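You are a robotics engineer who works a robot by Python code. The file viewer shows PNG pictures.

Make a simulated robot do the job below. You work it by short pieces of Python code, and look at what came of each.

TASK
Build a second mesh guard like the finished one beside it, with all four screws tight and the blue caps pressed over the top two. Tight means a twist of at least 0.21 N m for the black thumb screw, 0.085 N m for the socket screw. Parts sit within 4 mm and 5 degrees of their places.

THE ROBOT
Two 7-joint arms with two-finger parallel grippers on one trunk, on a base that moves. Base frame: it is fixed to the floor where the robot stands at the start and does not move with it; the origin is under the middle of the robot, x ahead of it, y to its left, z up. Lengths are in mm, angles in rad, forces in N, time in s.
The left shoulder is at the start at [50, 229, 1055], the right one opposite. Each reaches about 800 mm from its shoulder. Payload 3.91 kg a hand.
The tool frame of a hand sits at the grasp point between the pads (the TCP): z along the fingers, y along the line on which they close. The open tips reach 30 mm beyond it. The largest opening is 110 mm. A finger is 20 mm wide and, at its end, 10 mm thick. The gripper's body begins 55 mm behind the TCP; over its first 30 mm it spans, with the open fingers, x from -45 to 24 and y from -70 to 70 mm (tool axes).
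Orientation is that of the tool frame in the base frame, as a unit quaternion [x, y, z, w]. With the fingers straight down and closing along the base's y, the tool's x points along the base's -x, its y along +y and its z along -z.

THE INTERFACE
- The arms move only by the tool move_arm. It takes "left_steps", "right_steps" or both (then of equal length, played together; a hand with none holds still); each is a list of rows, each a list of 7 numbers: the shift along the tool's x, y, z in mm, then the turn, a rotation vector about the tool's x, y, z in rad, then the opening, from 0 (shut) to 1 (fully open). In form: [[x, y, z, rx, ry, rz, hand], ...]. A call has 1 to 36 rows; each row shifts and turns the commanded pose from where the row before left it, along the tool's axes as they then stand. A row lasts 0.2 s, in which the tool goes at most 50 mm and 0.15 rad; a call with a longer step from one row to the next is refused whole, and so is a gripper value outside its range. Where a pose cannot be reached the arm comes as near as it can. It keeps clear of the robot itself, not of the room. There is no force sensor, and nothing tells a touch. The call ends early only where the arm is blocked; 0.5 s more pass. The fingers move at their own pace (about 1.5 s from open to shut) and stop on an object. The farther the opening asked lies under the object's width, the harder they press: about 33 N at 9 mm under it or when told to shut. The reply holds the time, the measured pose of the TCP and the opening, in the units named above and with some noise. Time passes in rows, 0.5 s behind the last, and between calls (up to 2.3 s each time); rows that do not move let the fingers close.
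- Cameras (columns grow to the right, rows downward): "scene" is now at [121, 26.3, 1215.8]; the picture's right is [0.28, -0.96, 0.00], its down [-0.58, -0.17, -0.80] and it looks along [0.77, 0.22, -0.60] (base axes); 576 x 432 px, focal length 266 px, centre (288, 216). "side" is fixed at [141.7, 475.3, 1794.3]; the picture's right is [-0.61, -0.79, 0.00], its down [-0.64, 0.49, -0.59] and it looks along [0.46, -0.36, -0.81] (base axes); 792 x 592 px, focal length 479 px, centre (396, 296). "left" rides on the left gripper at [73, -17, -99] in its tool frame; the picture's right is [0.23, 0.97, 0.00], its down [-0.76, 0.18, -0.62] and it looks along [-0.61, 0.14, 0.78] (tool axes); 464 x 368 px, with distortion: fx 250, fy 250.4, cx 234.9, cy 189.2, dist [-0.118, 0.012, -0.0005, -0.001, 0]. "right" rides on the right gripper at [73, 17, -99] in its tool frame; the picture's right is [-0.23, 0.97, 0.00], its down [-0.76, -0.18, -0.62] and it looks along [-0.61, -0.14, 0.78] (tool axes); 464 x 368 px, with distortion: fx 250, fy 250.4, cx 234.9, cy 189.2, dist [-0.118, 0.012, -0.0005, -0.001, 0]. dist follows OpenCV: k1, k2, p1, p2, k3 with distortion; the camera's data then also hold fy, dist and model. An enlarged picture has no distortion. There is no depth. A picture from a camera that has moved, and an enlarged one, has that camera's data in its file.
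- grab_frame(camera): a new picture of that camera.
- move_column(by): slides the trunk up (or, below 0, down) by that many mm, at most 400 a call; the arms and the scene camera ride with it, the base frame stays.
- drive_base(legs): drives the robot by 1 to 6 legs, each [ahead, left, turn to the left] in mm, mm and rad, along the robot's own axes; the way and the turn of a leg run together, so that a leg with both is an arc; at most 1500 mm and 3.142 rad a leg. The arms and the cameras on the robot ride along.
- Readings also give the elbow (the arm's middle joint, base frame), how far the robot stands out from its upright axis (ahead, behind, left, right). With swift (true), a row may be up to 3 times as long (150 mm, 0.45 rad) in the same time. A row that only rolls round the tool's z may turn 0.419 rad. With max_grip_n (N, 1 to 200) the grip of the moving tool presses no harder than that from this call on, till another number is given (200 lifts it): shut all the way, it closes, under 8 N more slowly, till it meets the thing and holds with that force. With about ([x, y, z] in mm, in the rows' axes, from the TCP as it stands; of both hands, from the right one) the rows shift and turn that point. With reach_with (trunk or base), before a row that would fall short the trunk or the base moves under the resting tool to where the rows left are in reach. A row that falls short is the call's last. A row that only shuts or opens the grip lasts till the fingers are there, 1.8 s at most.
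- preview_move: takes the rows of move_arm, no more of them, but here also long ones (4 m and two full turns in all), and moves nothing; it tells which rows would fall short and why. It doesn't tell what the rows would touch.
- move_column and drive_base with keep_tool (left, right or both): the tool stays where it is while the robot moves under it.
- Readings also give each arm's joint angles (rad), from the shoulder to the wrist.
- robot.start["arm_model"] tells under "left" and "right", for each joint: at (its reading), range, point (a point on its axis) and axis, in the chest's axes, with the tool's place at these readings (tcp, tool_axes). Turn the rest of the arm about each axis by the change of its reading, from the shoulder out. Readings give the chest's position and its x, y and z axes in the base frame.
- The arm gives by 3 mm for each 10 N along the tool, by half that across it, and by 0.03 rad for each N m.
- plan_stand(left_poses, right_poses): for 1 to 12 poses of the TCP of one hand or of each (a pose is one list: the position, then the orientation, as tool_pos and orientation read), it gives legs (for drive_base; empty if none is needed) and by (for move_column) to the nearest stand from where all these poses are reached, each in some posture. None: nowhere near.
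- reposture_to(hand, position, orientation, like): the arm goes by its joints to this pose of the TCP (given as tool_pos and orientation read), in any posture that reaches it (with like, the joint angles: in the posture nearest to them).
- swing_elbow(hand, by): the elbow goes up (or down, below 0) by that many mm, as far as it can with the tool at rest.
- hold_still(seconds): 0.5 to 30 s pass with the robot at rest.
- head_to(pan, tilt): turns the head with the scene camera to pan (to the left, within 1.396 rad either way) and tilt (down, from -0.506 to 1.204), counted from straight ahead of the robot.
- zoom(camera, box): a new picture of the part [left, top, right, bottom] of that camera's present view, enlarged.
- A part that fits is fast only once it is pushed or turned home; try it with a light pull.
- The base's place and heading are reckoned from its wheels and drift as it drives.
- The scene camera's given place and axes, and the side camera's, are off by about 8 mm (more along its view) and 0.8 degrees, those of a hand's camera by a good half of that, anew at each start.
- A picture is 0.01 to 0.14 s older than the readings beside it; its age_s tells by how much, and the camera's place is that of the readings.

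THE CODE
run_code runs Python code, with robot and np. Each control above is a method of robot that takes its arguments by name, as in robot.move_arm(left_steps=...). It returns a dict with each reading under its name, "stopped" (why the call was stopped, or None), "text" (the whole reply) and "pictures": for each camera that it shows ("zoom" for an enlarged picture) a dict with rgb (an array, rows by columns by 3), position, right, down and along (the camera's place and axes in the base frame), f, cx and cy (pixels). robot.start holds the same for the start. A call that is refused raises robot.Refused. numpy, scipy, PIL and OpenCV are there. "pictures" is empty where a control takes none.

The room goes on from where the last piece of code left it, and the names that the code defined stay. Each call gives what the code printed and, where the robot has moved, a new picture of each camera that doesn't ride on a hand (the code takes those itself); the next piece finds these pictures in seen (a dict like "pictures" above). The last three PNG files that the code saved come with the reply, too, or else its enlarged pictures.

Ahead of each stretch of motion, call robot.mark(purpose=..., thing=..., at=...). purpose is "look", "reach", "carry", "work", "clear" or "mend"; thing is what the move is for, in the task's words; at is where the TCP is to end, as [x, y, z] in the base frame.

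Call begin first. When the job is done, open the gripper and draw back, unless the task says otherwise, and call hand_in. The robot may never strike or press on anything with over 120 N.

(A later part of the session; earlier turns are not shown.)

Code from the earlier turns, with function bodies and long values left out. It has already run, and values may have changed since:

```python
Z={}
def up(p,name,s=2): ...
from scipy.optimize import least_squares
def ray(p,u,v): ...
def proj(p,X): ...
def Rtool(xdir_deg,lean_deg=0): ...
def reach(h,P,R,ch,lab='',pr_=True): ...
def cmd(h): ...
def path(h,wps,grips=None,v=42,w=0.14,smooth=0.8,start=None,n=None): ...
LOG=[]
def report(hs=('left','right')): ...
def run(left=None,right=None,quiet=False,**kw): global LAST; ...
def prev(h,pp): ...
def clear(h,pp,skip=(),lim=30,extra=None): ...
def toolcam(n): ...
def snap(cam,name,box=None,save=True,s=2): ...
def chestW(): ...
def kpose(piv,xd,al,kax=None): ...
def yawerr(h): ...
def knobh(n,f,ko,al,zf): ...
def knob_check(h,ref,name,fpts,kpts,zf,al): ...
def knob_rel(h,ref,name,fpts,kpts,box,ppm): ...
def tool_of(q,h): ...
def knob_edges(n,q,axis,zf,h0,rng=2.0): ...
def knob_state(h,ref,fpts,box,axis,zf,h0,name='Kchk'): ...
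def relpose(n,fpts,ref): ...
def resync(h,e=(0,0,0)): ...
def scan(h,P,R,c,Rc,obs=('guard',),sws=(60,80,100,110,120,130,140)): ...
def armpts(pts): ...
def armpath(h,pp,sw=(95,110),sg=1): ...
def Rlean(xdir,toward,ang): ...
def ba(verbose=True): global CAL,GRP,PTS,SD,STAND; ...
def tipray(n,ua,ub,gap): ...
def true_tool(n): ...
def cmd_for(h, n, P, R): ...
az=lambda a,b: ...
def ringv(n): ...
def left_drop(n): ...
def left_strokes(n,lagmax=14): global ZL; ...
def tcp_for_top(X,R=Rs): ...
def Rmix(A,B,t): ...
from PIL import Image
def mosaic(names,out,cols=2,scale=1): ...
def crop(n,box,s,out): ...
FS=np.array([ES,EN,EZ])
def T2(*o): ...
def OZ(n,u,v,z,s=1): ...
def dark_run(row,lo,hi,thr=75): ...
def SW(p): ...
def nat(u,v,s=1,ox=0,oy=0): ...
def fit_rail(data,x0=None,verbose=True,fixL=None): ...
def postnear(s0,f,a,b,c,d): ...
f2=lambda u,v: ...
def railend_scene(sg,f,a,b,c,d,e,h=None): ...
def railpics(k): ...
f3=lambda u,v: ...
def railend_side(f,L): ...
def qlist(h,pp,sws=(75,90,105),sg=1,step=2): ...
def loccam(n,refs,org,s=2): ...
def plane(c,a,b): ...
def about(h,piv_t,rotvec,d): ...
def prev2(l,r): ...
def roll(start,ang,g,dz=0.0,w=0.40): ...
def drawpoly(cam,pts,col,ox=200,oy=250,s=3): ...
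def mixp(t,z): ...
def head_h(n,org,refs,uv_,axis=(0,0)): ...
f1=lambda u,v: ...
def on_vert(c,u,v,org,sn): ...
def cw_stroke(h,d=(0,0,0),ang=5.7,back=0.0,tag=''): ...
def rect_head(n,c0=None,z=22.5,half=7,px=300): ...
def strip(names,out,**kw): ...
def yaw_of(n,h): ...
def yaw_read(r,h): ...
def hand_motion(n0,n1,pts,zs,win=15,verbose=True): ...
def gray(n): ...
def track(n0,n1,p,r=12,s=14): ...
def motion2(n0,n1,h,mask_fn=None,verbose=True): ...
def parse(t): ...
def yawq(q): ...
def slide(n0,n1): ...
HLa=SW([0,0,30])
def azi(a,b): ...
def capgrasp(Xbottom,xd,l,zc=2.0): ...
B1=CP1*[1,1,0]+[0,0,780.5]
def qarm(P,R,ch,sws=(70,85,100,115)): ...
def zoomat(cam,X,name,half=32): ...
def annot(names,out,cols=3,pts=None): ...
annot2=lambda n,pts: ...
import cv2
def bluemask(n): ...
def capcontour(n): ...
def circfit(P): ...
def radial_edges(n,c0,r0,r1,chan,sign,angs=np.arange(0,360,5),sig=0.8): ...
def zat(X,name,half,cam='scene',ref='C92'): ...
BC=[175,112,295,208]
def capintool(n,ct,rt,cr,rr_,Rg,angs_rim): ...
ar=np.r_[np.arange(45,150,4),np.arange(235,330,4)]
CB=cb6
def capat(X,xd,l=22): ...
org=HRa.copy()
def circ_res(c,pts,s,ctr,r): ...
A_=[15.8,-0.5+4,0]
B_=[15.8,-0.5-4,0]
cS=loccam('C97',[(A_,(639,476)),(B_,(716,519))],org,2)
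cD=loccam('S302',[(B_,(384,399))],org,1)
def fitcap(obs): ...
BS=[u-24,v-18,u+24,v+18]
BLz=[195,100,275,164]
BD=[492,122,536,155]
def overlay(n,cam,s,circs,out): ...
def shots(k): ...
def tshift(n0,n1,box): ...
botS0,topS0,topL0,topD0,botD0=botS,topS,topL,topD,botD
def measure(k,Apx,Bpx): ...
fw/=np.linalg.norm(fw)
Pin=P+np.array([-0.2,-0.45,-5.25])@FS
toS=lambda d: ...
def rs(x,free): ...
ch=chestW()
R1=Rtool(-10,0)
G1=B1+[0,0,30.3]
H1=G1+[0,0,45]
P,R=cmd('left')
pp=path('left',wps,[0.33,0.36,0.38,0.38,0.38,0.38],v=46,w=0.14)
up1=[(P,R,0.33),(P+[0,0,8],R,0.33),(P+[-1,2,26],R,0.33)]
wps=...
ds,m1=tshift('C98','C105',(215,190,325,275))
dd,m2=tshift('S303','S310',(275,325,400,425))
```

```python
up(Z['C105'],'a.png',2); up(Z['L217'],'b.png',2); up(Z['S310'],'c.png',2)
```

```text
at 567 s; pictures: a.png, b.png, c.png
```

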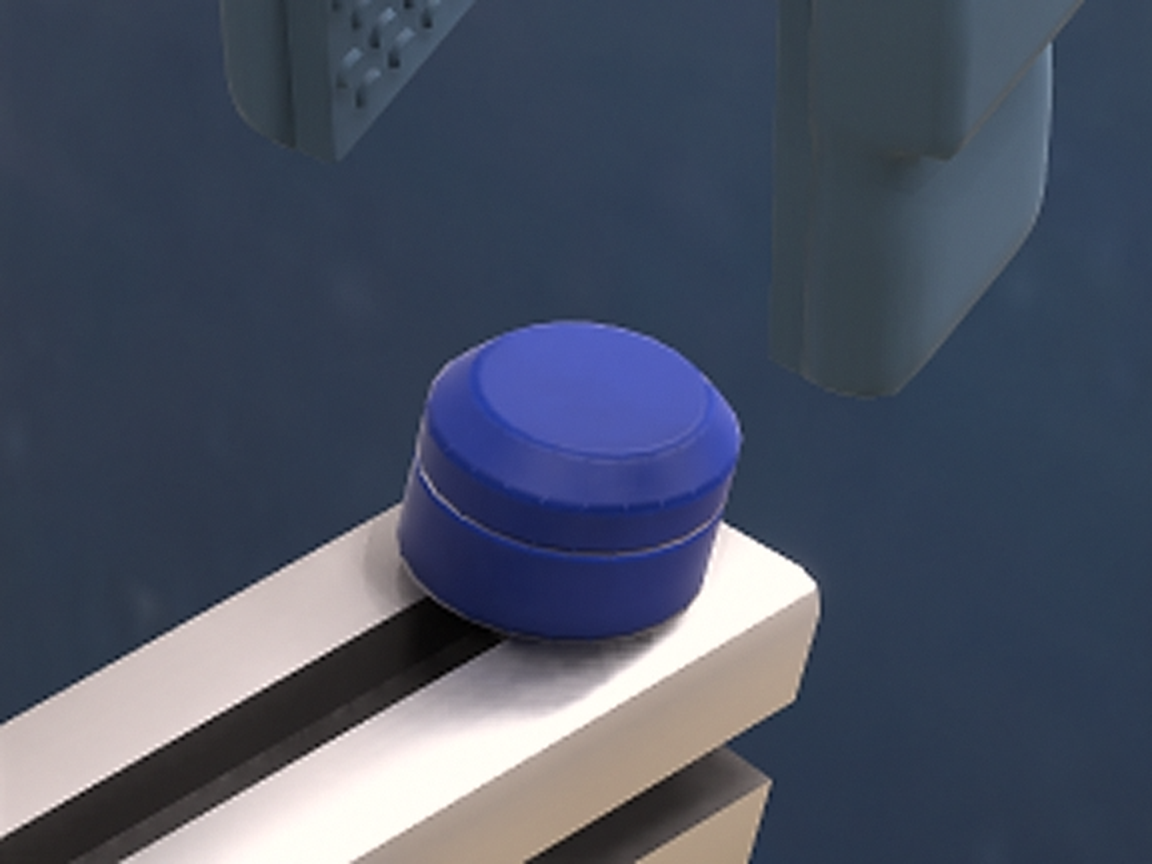

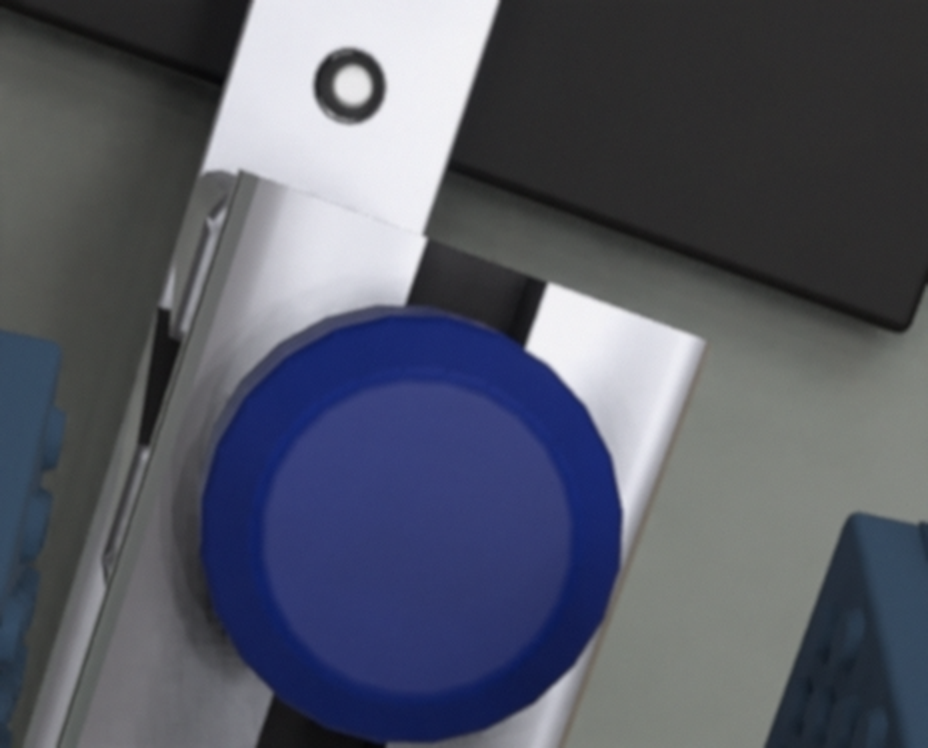

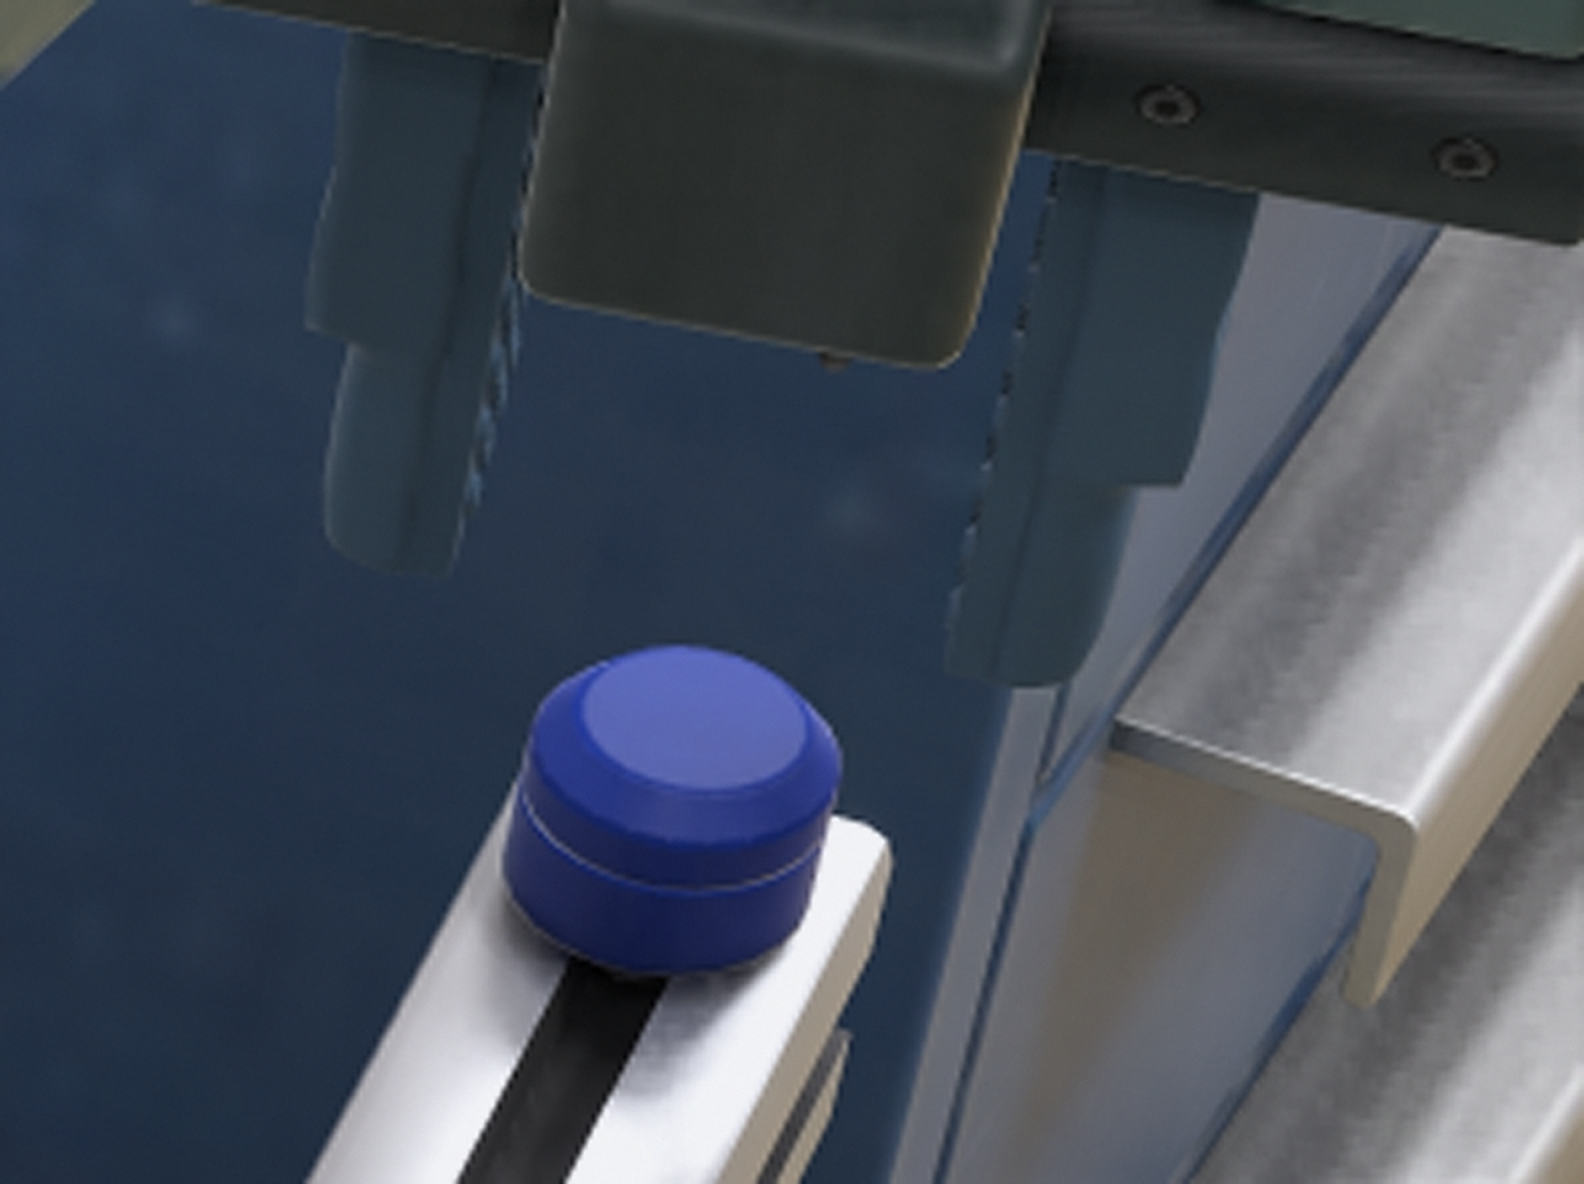

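```python
cL=loccam('L217',[(A_,(428,237)),(B_,(548,282))],org,2)
tS=[(476,375),(495,420),(545,449),(600,457),(660,449),(700,425),(708,400),(685,357),(630,328),(570,321),(510,335)]
bS=[(399,540),(410,572),(445,605),(495,628),(550,640),(600,640),(650,630),(690,607)]
tL=[(262,535),(290,445),(350,393),(420,381),(500,405),(556,468),(572,540),(545,625),(480,680),(415,693),(330,668),(275,605)]
tD=[(581,708),(610,665),(680,646),(760,673),(805,730),(770,778),(700,790),(620,765)]
bD=[(502,865),(520,912),(570,952),(630,972),(680,974),(745,961),(792,932)]
for obs in ([(cS,tS,2,1),(cS,bS,2,0),(cL,tL,2,1)],[(cD,tD,2,1),(cD,bD,2,0),(cL,tL,2,1)]):
    def rs(x):
        c=org+x[:3]@FS; r=[]
        for cam,p,s,t in obs: r+=circ_res(cam,p,s,c+[0,0,14.74*t],x[3] if t else 11.84)
        return np.array(r)
    s=least_squares(rs,[0,0,0,8.8]); print(s.x,np.abs(s.fun).max())
```

```text
L217 shift mm [-2.96 -0.37] res mm 0.2
[0.72 0.08 1.4  8.81] 0.5839029604551875
[0.66 0.34 1.45 8.64] 0.44516696353456275
at 567 s; pictures: none, as the robot has not moved
```

```python
def ecc(n0,n1,box,init=(0,0)):
    def pre(n):
        a=Z[n]['rgb'].astype(np.float32); g=np.log(a.mean(2)+10); g=cv2.GaussianBlur(g,(0,0),1.0)
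        gx=cv2.Sobel(g,cv2.CV_32F,1,0); gy=cv2.Sobel(g,cv2.CV_32F,0,1); return np.sqrt(np.hypot(gx,gy))
    a,b=pre(n0),pre(n1); x0,y0,x1,y1=box; m=6
    X0,Y0=x0+init[0]-m,y0+init[1]-m
    r=cv2.matchTemplate(b[Y0:y1+init[1]+m,X0:x1+init[0]+m],a[y0:y1,x0:x1],cv2.TM_CCOEFF_NORMED); _,mx,_,(x,y)=cv2.minMaxLoc(r)
    try:
        dx=(r[y,x-1]-r[y,x+1])/(2*(r[y,x-1]-2*r[y,x]+r[y,x+1])); dy=(r[y-1,x]-r[y+1,x])/(2*(r[y-1,x]-2*r[y,x]+r[y+1,x]))
    except IndexError: dx=dy=0
    return np.round(np.array([X0+x+dx-x0,Y0+y+dy-y0]),2),round(mx,2)
J=lambda cam:np.array([(proj(cam,org+e)[0]-proj(cam,org)[0]) for e in FS]).T
print('scene px/mm',J(cS),'\nside',J(cD))
for n in ['C102','C103','C104','C105']:
    print(n,'seam',ecc('C103',n,(205,232,312,292)),'top',ecc('C103',n,(236,158,312,240)),'bot',ecc('C103',n,(250,305,312,328)),'rail',ecc('C103',n,(345,362,392,420)),'bg',Z[n]['position'])
for n in ['S307','S308','S309','S310']:
    print(n,'cap',ecc('S308',n,(275,385,392,455)),'rail',ecc('S308',n,(380,505,432,585)),'railL',ecc('S308',n,(150,520,310,582)))
```

```text
scene px/mm [[ 4.17 -4.95  1.33]
 [-2.41 -2.9  -5.37]] 
side [[ 1.84 -6.18  1.24]
 [-3.7  -1.69 -5.32]]
C102 seam (array([-0.45, -1.55], dtype=float32), 0.92) top (array([ 0.15, -1.45], dtype=float32), 0.94) bot (array([ 0.43, -1.89], dtype=float32), 0.81) rail (array([0.38, 0.42], dtype=float32), 0.97) bg [ 369.1 -137.1 1332.1]
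C103 seam (array([ 0., -0.], dtype=float32), 1.0) top (array([ 0.02, -0.  ], dtype=float32), 1.0) bot (array([ 0.01, -0.02], dtype=float32), 1.0) rail (array([0.  , 0.01], dtype=float32), 1.0) bg [ 368.9 -137.1 1332.1]
C104 seam (array([-1.24, -1.89], dtype=float32), 0.94) top (array([-1.08, -2.14], dtype=float32), 0.96) bot (array([-1.29, -1.94], dtype=float32), 0.92) rail (array([-0.32, -1.92], dtype=float32), 0.97) bg [ 370.5 -138.2 1331.7]
C105 seam (array([ 3.53, -3.7 ], dtype=float32), 0.78) top (array([ 3.92, -4.06], dtype=float32), 0.73) bot (array([ 4.96, -3.99], dtype=float32), 0.71) rail (array([ 1.73, -0.37], dtype=float32), 0.98) bg [ 370.1 -137.3 1331.9]
S307 cap (array([-0.62, -1.75], dtype=float32), 0.92) rail (array([0.03, 0.06], dtype=float32), 1.0) railL (array([0.03, 0.09], dtype=float32), 0.99)
S308 cap (array([ 0., -0.], dtype=float32), 1.0) rail (array([0., 0.], dtype=float32), 1.0) railL (array([-0.,  0.], dtype=float32), 1.0)
S309 cap (array([-0.05, -0.16], dtype=float32), 0.97) rail (array([-0.03, -0.09], dtype=float32), 1.0) railL (array([-0.05, -0.1 ], dtype=float32), 0.99)
S310 cap (array([ 1.44, -3.95], dtype=float32), 0.77) rail (array([0.01, 0.02], dtype=float32), 0.96) railL (array([0.04, 0.09], dtype=float32), 0.96)
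at 567 s; pictures: none, as the robot has not moved
```

```python
for t in LOG[-3:]: print(t[:420].replace('\n',' | ')); print()
cam=toolcam('L217'); Pt,Rt=true_tool('L217'); upv=Rt.T@[0,0,1.]
rim=radial_edges('L217',(206,261),98,112,(1,1,-1.2),1,angs=np.r_[np.arange(0,200,5),np.arange(290,360,5)])
def onpl(cam,u,v,c,nn):
    o,d=ray(cam,u,v); return o+d*((c-o)@nn)/(d@nn)
s=least_squares(lambda c:np.array([np.linalg.norm(onpl(cam,u,v,c+upv*11.6,upv)-c-upv*11.6)-12.0 for u,v,_ in rim]),[-15,0,55.],loss='soft_l1',f_scale=0.1)
print(s.x,np.std(s.fun)); dW=Rt@(s.x-CB); print('move to regrip (slot axes)',FS@dW)
print('cmd now rel Pin',FS@(cmd('left')[0]-Pin))
```

```text
time_s: 564.7 | left_tool_pos: [757.5, -352.6, 1070.9] | left_orientation: [0.871, -0.45, 0.172, 0.09] | left_finger_gap: 22.2 | left_joint angles: [1.744, -0.084, -1.641, 1.1, -1.543, 1.218, 0.445] | left_elbow: [637.6, -4.1, 1242.3] | right_tool_pos: [473.9, -547.5, 1102.1] | right_orientation: [-0.662, 0.745, -0.086, 0.015] | right_finger_gap: 19.4 | right_joint angles: [1.82, 1.67, -1.401, 2.34, -1.456, 1.819, 2.161] | right_elbow: 

time_s: 566.0 | left_tool_pos: [757.6, -352.7, 1070.9] | left_orientation: [0.872, -0.45, 0.17, 0.088] | left_finger_gap: 22.2 | left_joint angles: [1.745, -0.084, -1.639, 1.1, -1.539, 1.225, 0.447] | left_elbow: [639.0, -2.5, 1240.8] | right_tool_pos: [474.5, -550.2, 1100.9] | right_orientation: [-0.662, 0.745, -0.085, 0.015] | right_finger_gap: 19.4 | right_joint angles: [1.822, 1.67, -1.4, 2.339, -1.454, 1.82, 2.161] | right_elbow: [

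time_s: 567.3 | left_tool_pos: [758.8, -348.0, 1100.4] | left_orientation: [0.872, -0.45, 0.17, 0.088] | left_finger_gap: 36.3 | left_joint angles: [1.791, -0.079, -1.606, 1.091, -1.51, 1.272, 0.433] | left_elbow: [637.3, 0.9, 1256.6] | right_tool_pos: [472.9, -548.6, 1101.4] | right_orientation: [-0.662, 0.744, -0.085, 0.015] | right_finger_gap: 19.4 | right_joint angles: [1.82, 1.67, -1.401, 2.339, -1.456, 1.819, 2.161] | right_elbow:

[-13.39   0.99  61.81] 0.04578846633629055
move to regrip (slot axes) [  4.06  -0.74 -28.9 ]
cmd now rel Pin [-2.8  -0.02 29.  ]
at 567 s; pictures: none, as the robot has not moved
```

```python
Pn=Pin+np.array([1.15,-0.85,1.2])@FS
robot.mark(purpose='mend',thing='blue cap',at=[float(x) for x in Pn])
run(left=path('left',[(Pn+[0,0,8],R),(Pn,R)],[0.30,0.28],v=12,smooth=0.5))
shots(106)
```

```text
left P [ 755.18 -358.96 1070.54] err [ 0.89 -0.84 -1.72] rot err mrad [-4.42  1.53  3.01] gap 30.9 q [ 1.75 -0.09 -1.64  1.09 -1.54  1.23  0.44] elb [639.3, -4.5, 1241.7]
by readings [ 2.31  0.35 -2.05] tilt [-0.19  0.11]
at 569 s; pictures: scene, side, a.png, L218.png, S311.png
```

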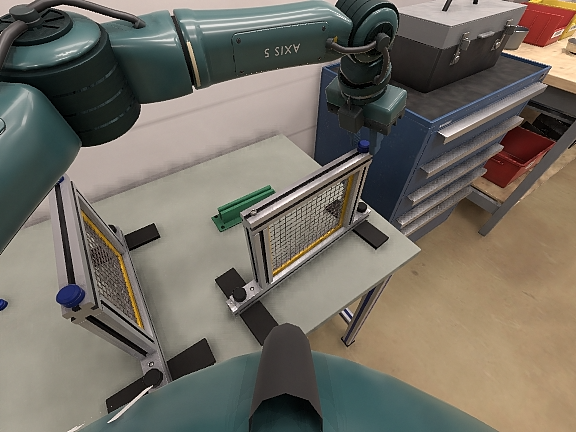

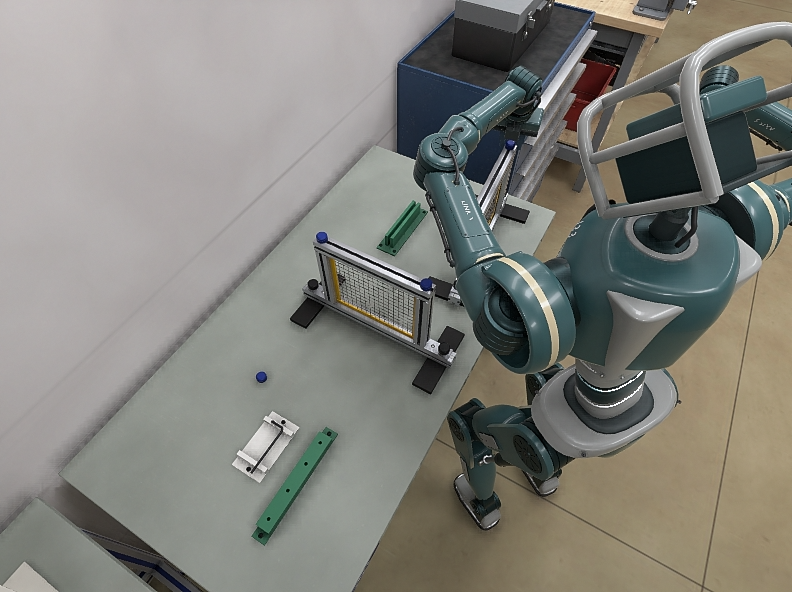

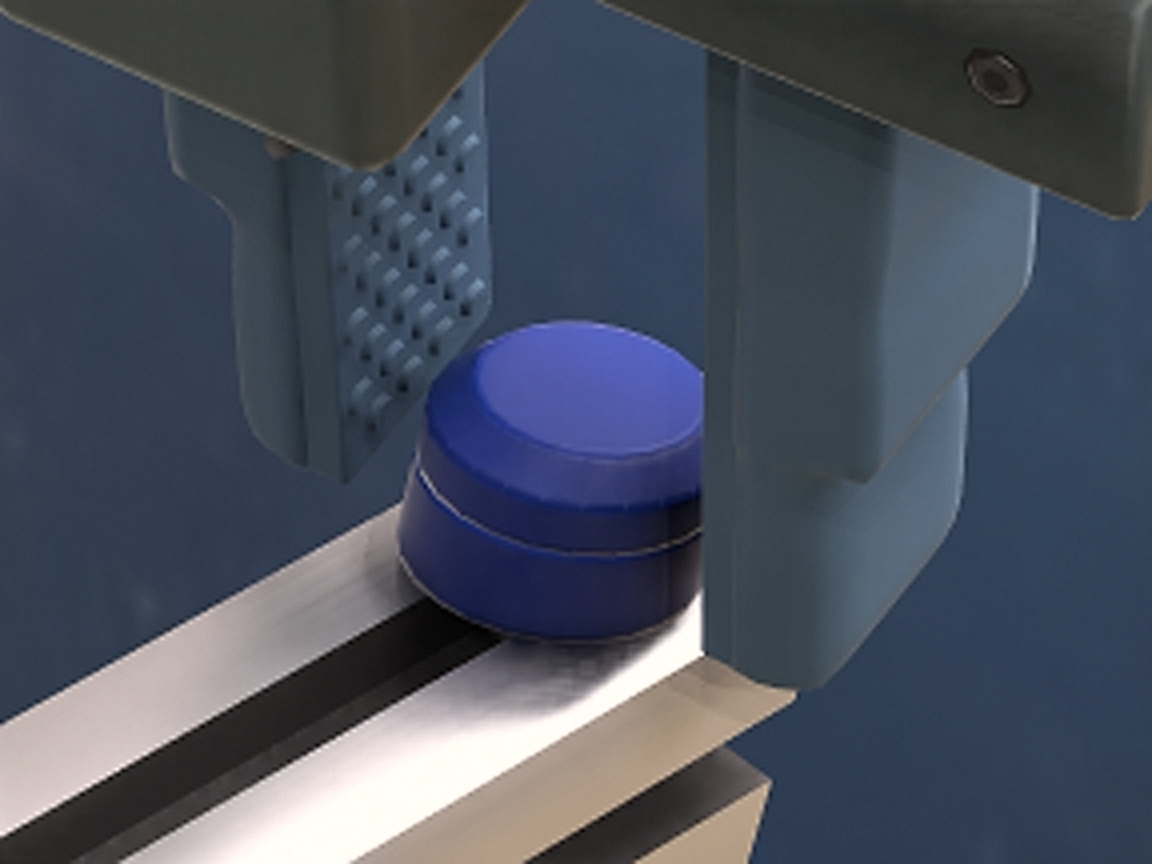

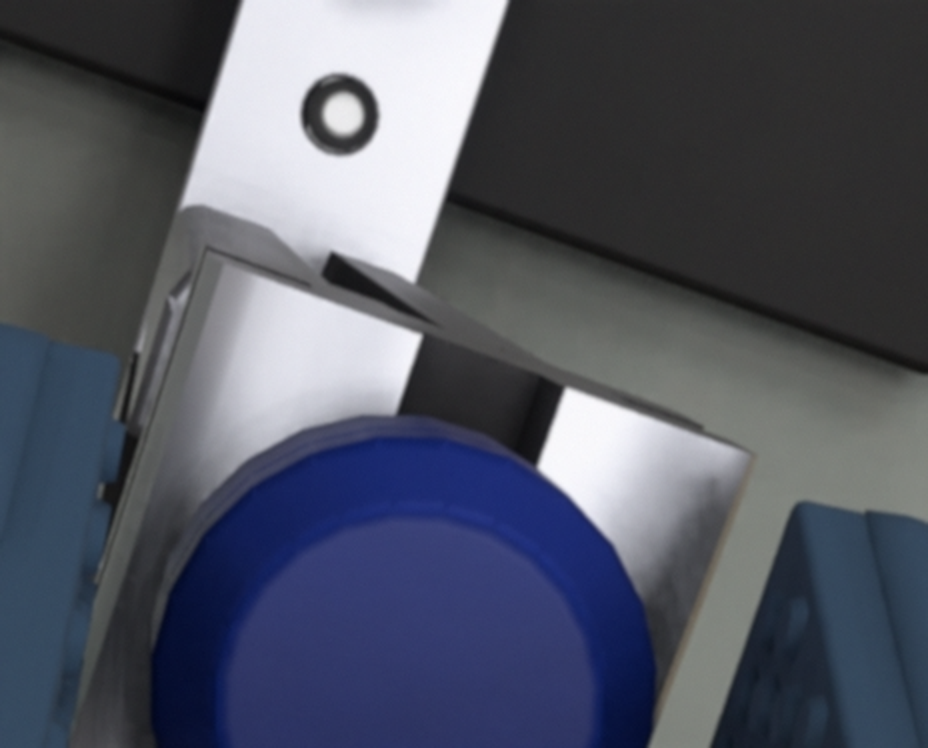

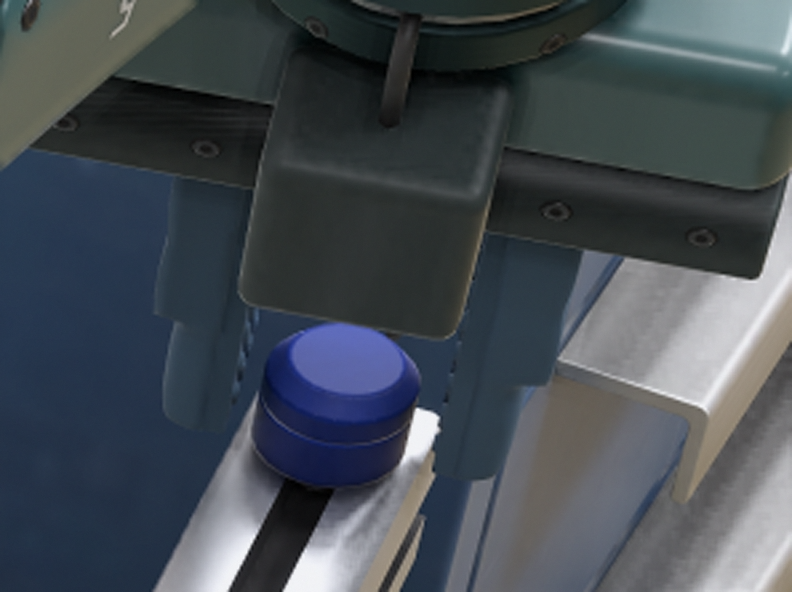

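```python
run(left=[(Pn,R,0.0),(Pn,R,0.0),(Pn,R,0.0)],quiet=True)
shots(107)
run(left=[(Pn+[0,0,d]-fw*0.19*d,R,0.0) for d in (0.8,1.6,1.6,1.6)])
shots(108)
for n in ['S311','S312','S313']:
    print(n,'cap',ecc('S308',n,(275,385,392,455),init=(0,-4)),'rail',ecc('S308',n,(380,505,432,585)),'hand',ecc('S308',n,(525,200,575,240),init=(3,-8)))
```

```text
by readings [ 2.71  0.68 -2.28] tilt [-0.22  0.05]
left P [ 755.34 -359.62 1073.28] err [ 1.22 -1.75 -0.58] rot err mrad [-2.32  1.73  3.53] gap 22.6 q [ 1.75 -0.09 -1.63  1.09 -1.54  1.23  0.44] elb [638.4, -5.3, 1241.5]
by readings [2.91 0.21 0.68] tilt [-0.08  0.06]
S311 cap (array([ 1.59, -3.87], dtype=float32), 0.84) rail (array([0.01, 0.03], dtype=float32), 0.98) hand (array([  6.52, -10.65], dtype=float32), 0.88)
S312 cap (array([ 3.02, -3.11], dtype=float32), 0.93) rail (array([0.03, 0.04], dtype=float32), 0.99) hand (array([  4.01, -10.43], dtype=float32), 0.89)
S313 cap (array([  6, -10]), 0.61) rail (array([-0.01, -0.03], dtype=float32), 0.99) hand (array([  8.41, -13.57], dtype=float32), 0.39)
at 571 s; pictures: scene, side, a.png, L220.png, S313.png
```

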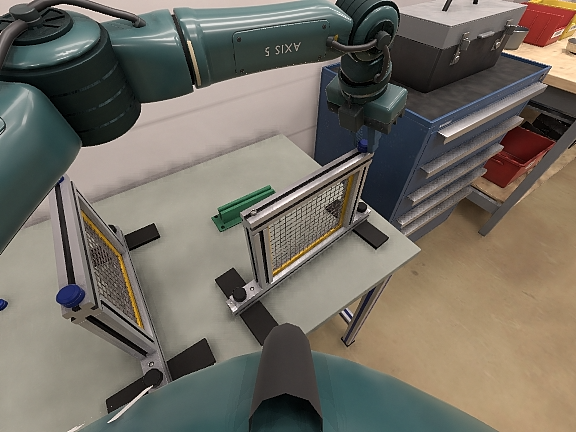

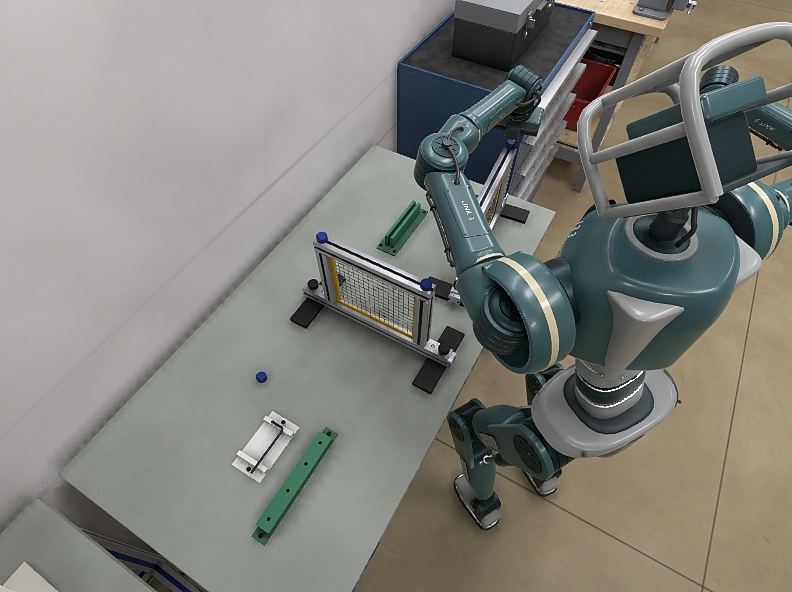

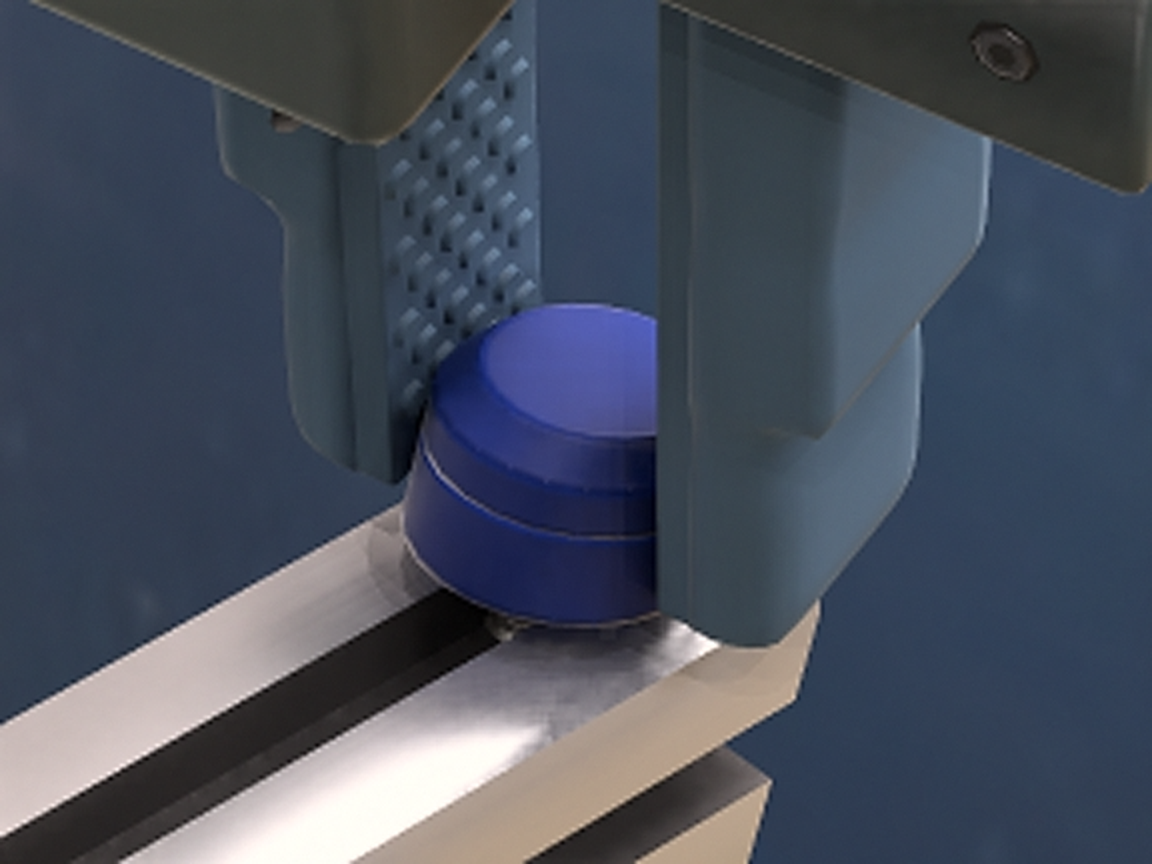

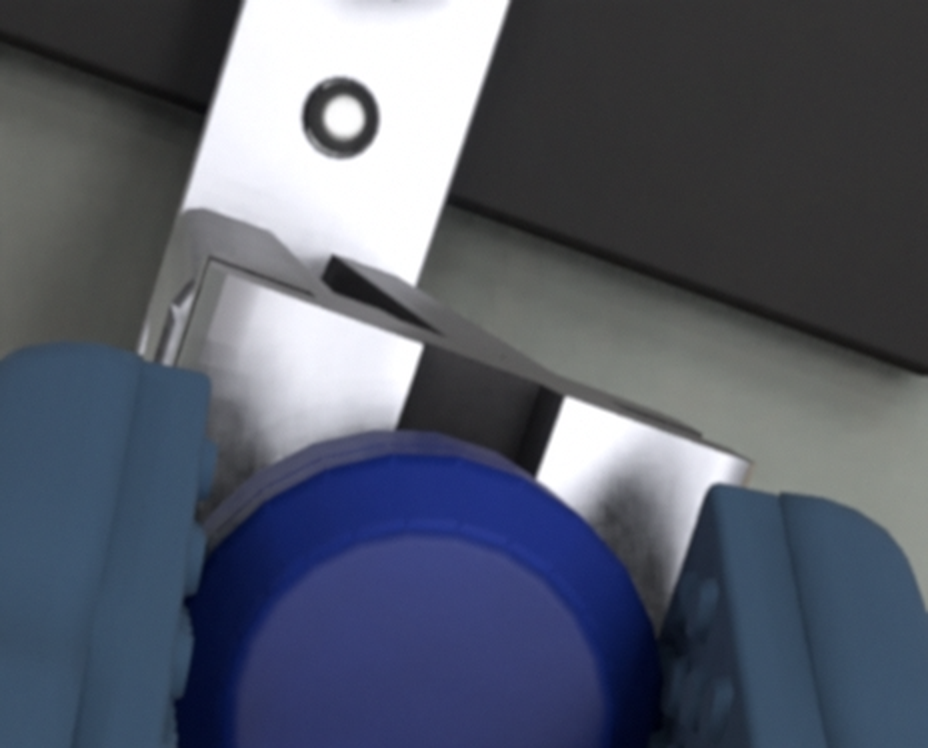

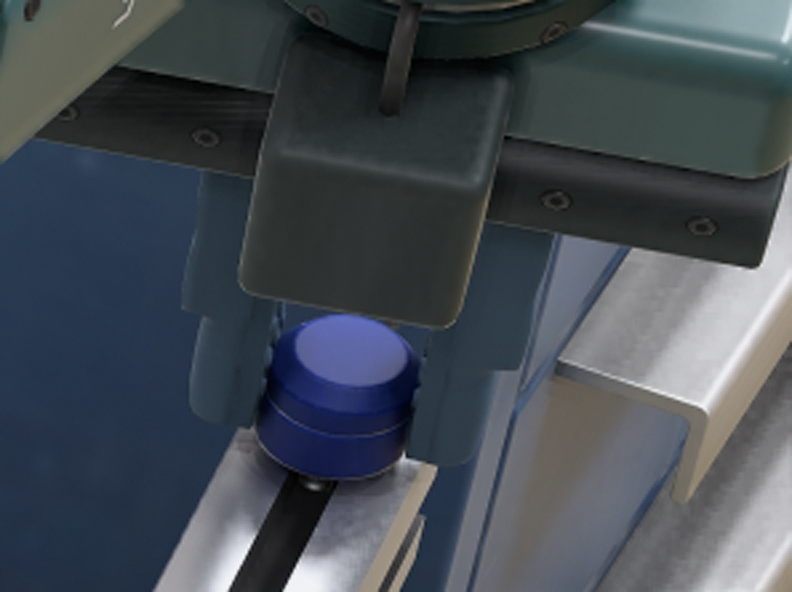

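```python
robot.mark(purpose='mend',thing='blue cap',at=[float(x) for x in Pn])
Pu=Pn+np.array([-0.3,0.2,7.3])@FS
run(left=path('left',[(Pu,R)],0.0,v=3,smooth=0.4))
shots(109)
snap('left','L230',BC,save=False)
cb7=capintool('L230',(218,197),62,(217,191),84,true_tool('L230')[1],ar)
```

```text
left P [ 754.89 -359.03 1079.16] err [ 0.56 -1.26 -0.4 ] rot err mrad [-1.64  3.97  3.02] gap 22.6 q [ 1.75 -0.09 -1.63  1.09 -1.53  1.24  0.44] elb [637.5, -7.2, 1245.7]
by readings [2.11 0.03 6.55] tilt [0.02 0.16]
L230 bottom centre in tool [-6.95 -0.14 33.09] rms 0.066 top off [ 0.12 -0.02  8.59]
at 571 s; pictures: scene, side, a.png, L221.png, S314.png
```

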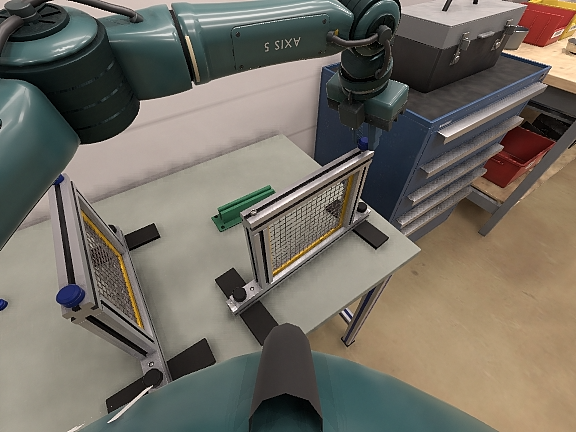

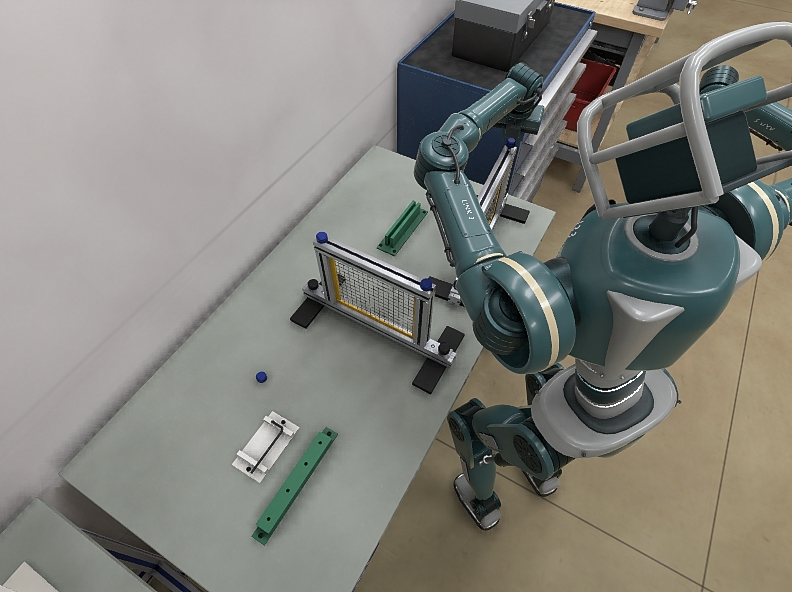

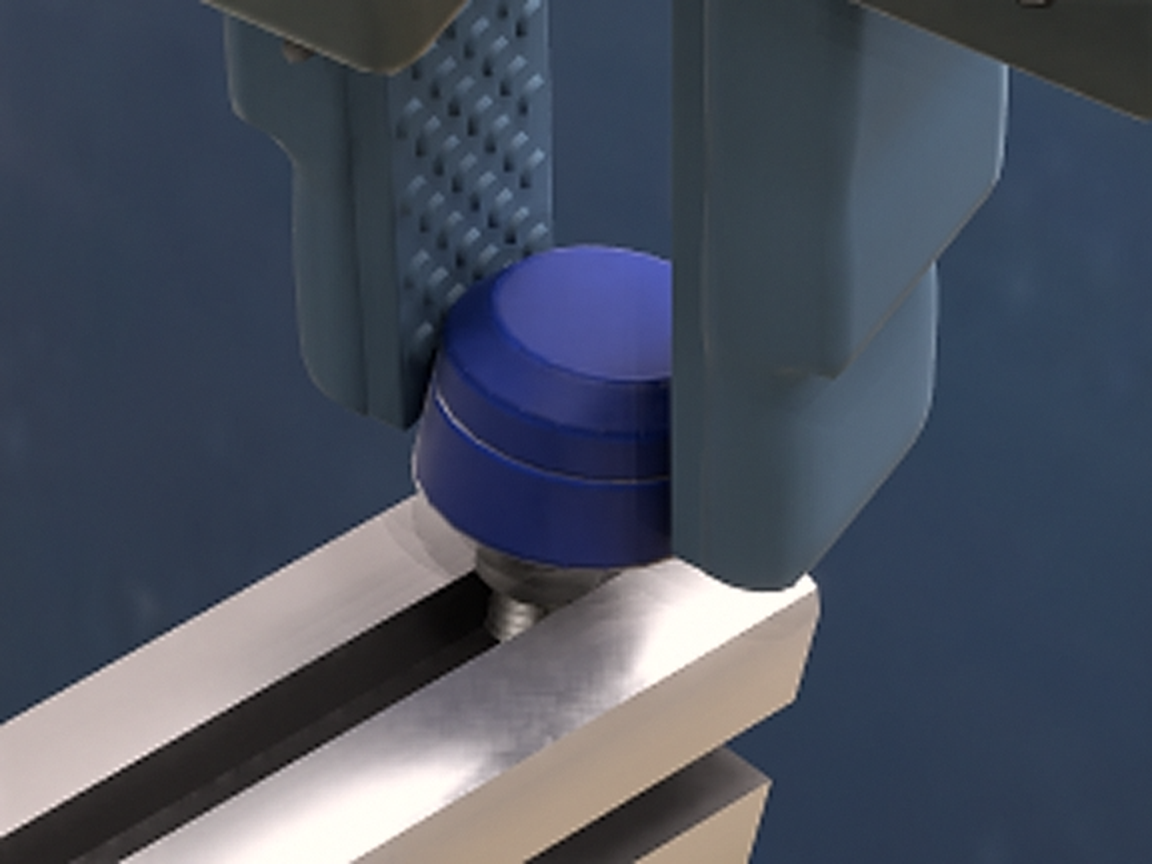

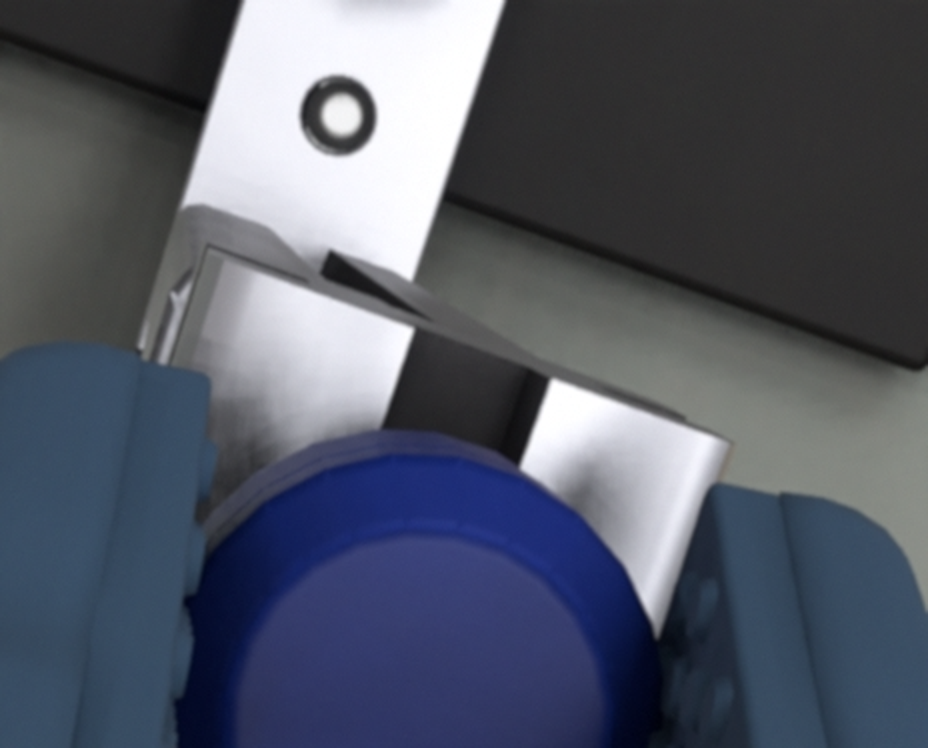

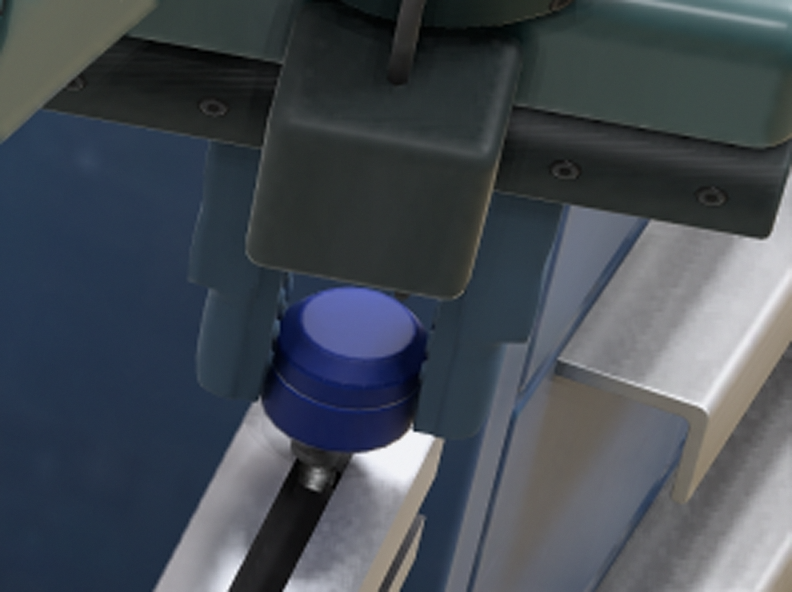

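```python
print('scene top',ecc('C98','C109',(236,112,322,195),init=(4,3)),'seamL',ecc('C98','C109',(198,185,260,240),init=(3,3)),'bot',ecc('C98','C109',(195,215,235,268),init=(2,3)),'botmid',ecc('C98','C109',(240,262,322,286),init=(2,3)),'rail',ecc('C98','C109',(345,362,392,420)))
print('side top',ecc('S303','S314',(290,286,410,360),init=(9,3)),'bot',ecc('S303','S314',(250,385,402,440),init=(7,3)))
print('left top',ecc('L210','L221',(130,248,290,320),init=(0,10)),'rim',ecc('L210','L221',(130,208,290,240),init=(0,10)))
for n in ['L210','L220','L221']:
    a=Z[n]['rgb']; 
a=np.concatenate([Z['S303']['rgb'][260:470,230:450],Z['S314']['rgb'][263:473,238:458]],1); Image.fromarray(a).resize((a.shape[1]*3,a.shape[0]*3),Image.BICUBIC).save('a.png')
```

```text
scene top (array([4.95, 3.61], dtype=float32), 0.88) seamL (array([3.03, 3.16], dtype=float32), 0.89) bot (array([0.11, 0.2 ], dtype=float32), 0.8) botmid (array([3.95, 3.94], dtype=float32), 0.81) rail (array([-0.29, -0.21], dtype=float32), 0.98)
side top (array([8.05, 3.33], dtype=float32), 0.95) bot (array([7.44, 3.16], dtype=float32), 0.9)
left top (array([-0.83, 10.79], dtype=float32), 0.93) rim (array([-2.43, 10.97], dtype=float32), 0.65)
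at 571 s; pictures: a.png
```

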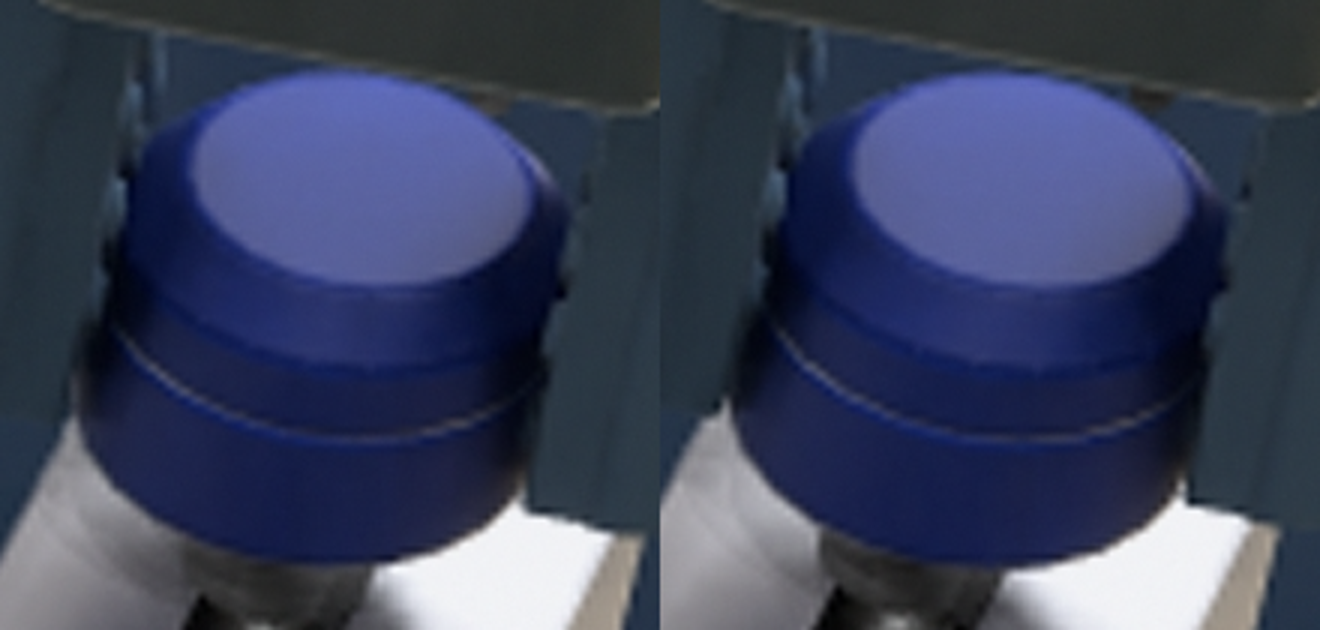

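```python
def meas3(k,Apx,Bpx,initD):
    dd,m=ecc('S303','S%d'%(k+205),(275,325,400,425),init=initD); dl,m2=ecc('L210','L%d'%(k+112),(130,248,290,320),init=(0,10))
    print(dd,m,dl,m2)
    cL=loccam('L%d'%(k+112),[(A_,Apx),(B_,Bpx)],org,2)
    f=lambda p,d:[tuple(np.array(q)+d) for q in p]
    return fitcap([(cL,f(topL0,2*dl),2,15,8.7),(cD,f(topD0,dd),1,15,8.7),(cD,f(botD0,dd),1,0,12)])
meas3(109,(415,328),(550,379),(8,3))
meas3(108,(424,344),(565,396),(0,28))
CB=cb7
print('cmd',FS@(cmd('left')[0]-Pn))
```

```text
[8.33 3.16] 0.93 [-0.83 10.79] 0.93
L221 shift mm [-1.49  0.02] res mm 0.24
cap bottom centre (s,n,z) [ 0.22 -0.29  8.47] max res 0.4574670719428777
[ 1.11 30.3 ] 0.92 [-0.82 10.81] 0.93
L220 shift mm [-1.91 -0.09] res mm 0.21
cap bottom centre (s,n,z) [ 0.6  -0.11  3.15] max res 0.385017467693233
cmd [-0.3  0.2  7.3]
at 571 s; pictures: none, as the robot has not moved
```

```python
robot.mark(purpose='work',thing='blue cap',at=[float(x) for x in Pn])
Pv=Pu+np.array([0.1,0.55,-4.0])@FS
run(left=[(Pu+np.array([0.1,0.55,-0.6])@FS,R,0.0),(Pu+np.array([0.1,0.55,-2.2])@FS,R,0.0),(Pv,R,0.0)])
shots(110)
```

```text
left P [ 753.94 -357.07 1077.28] err [-0.92  0.52  1.71] rot err mrad [-4.55 -0.61  3.25] gap 22.6 q [ 1.75 -0.09 -1.63  1.09 -1.54  1.23  0.44] elb [638.7, -4.1, 1242.3]
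by readings [-0.8   0.04  4.81] tilt [-0.25  0.  ]
at 572 s; pictures: scene, side, a.png, L222.png, S315.png
```

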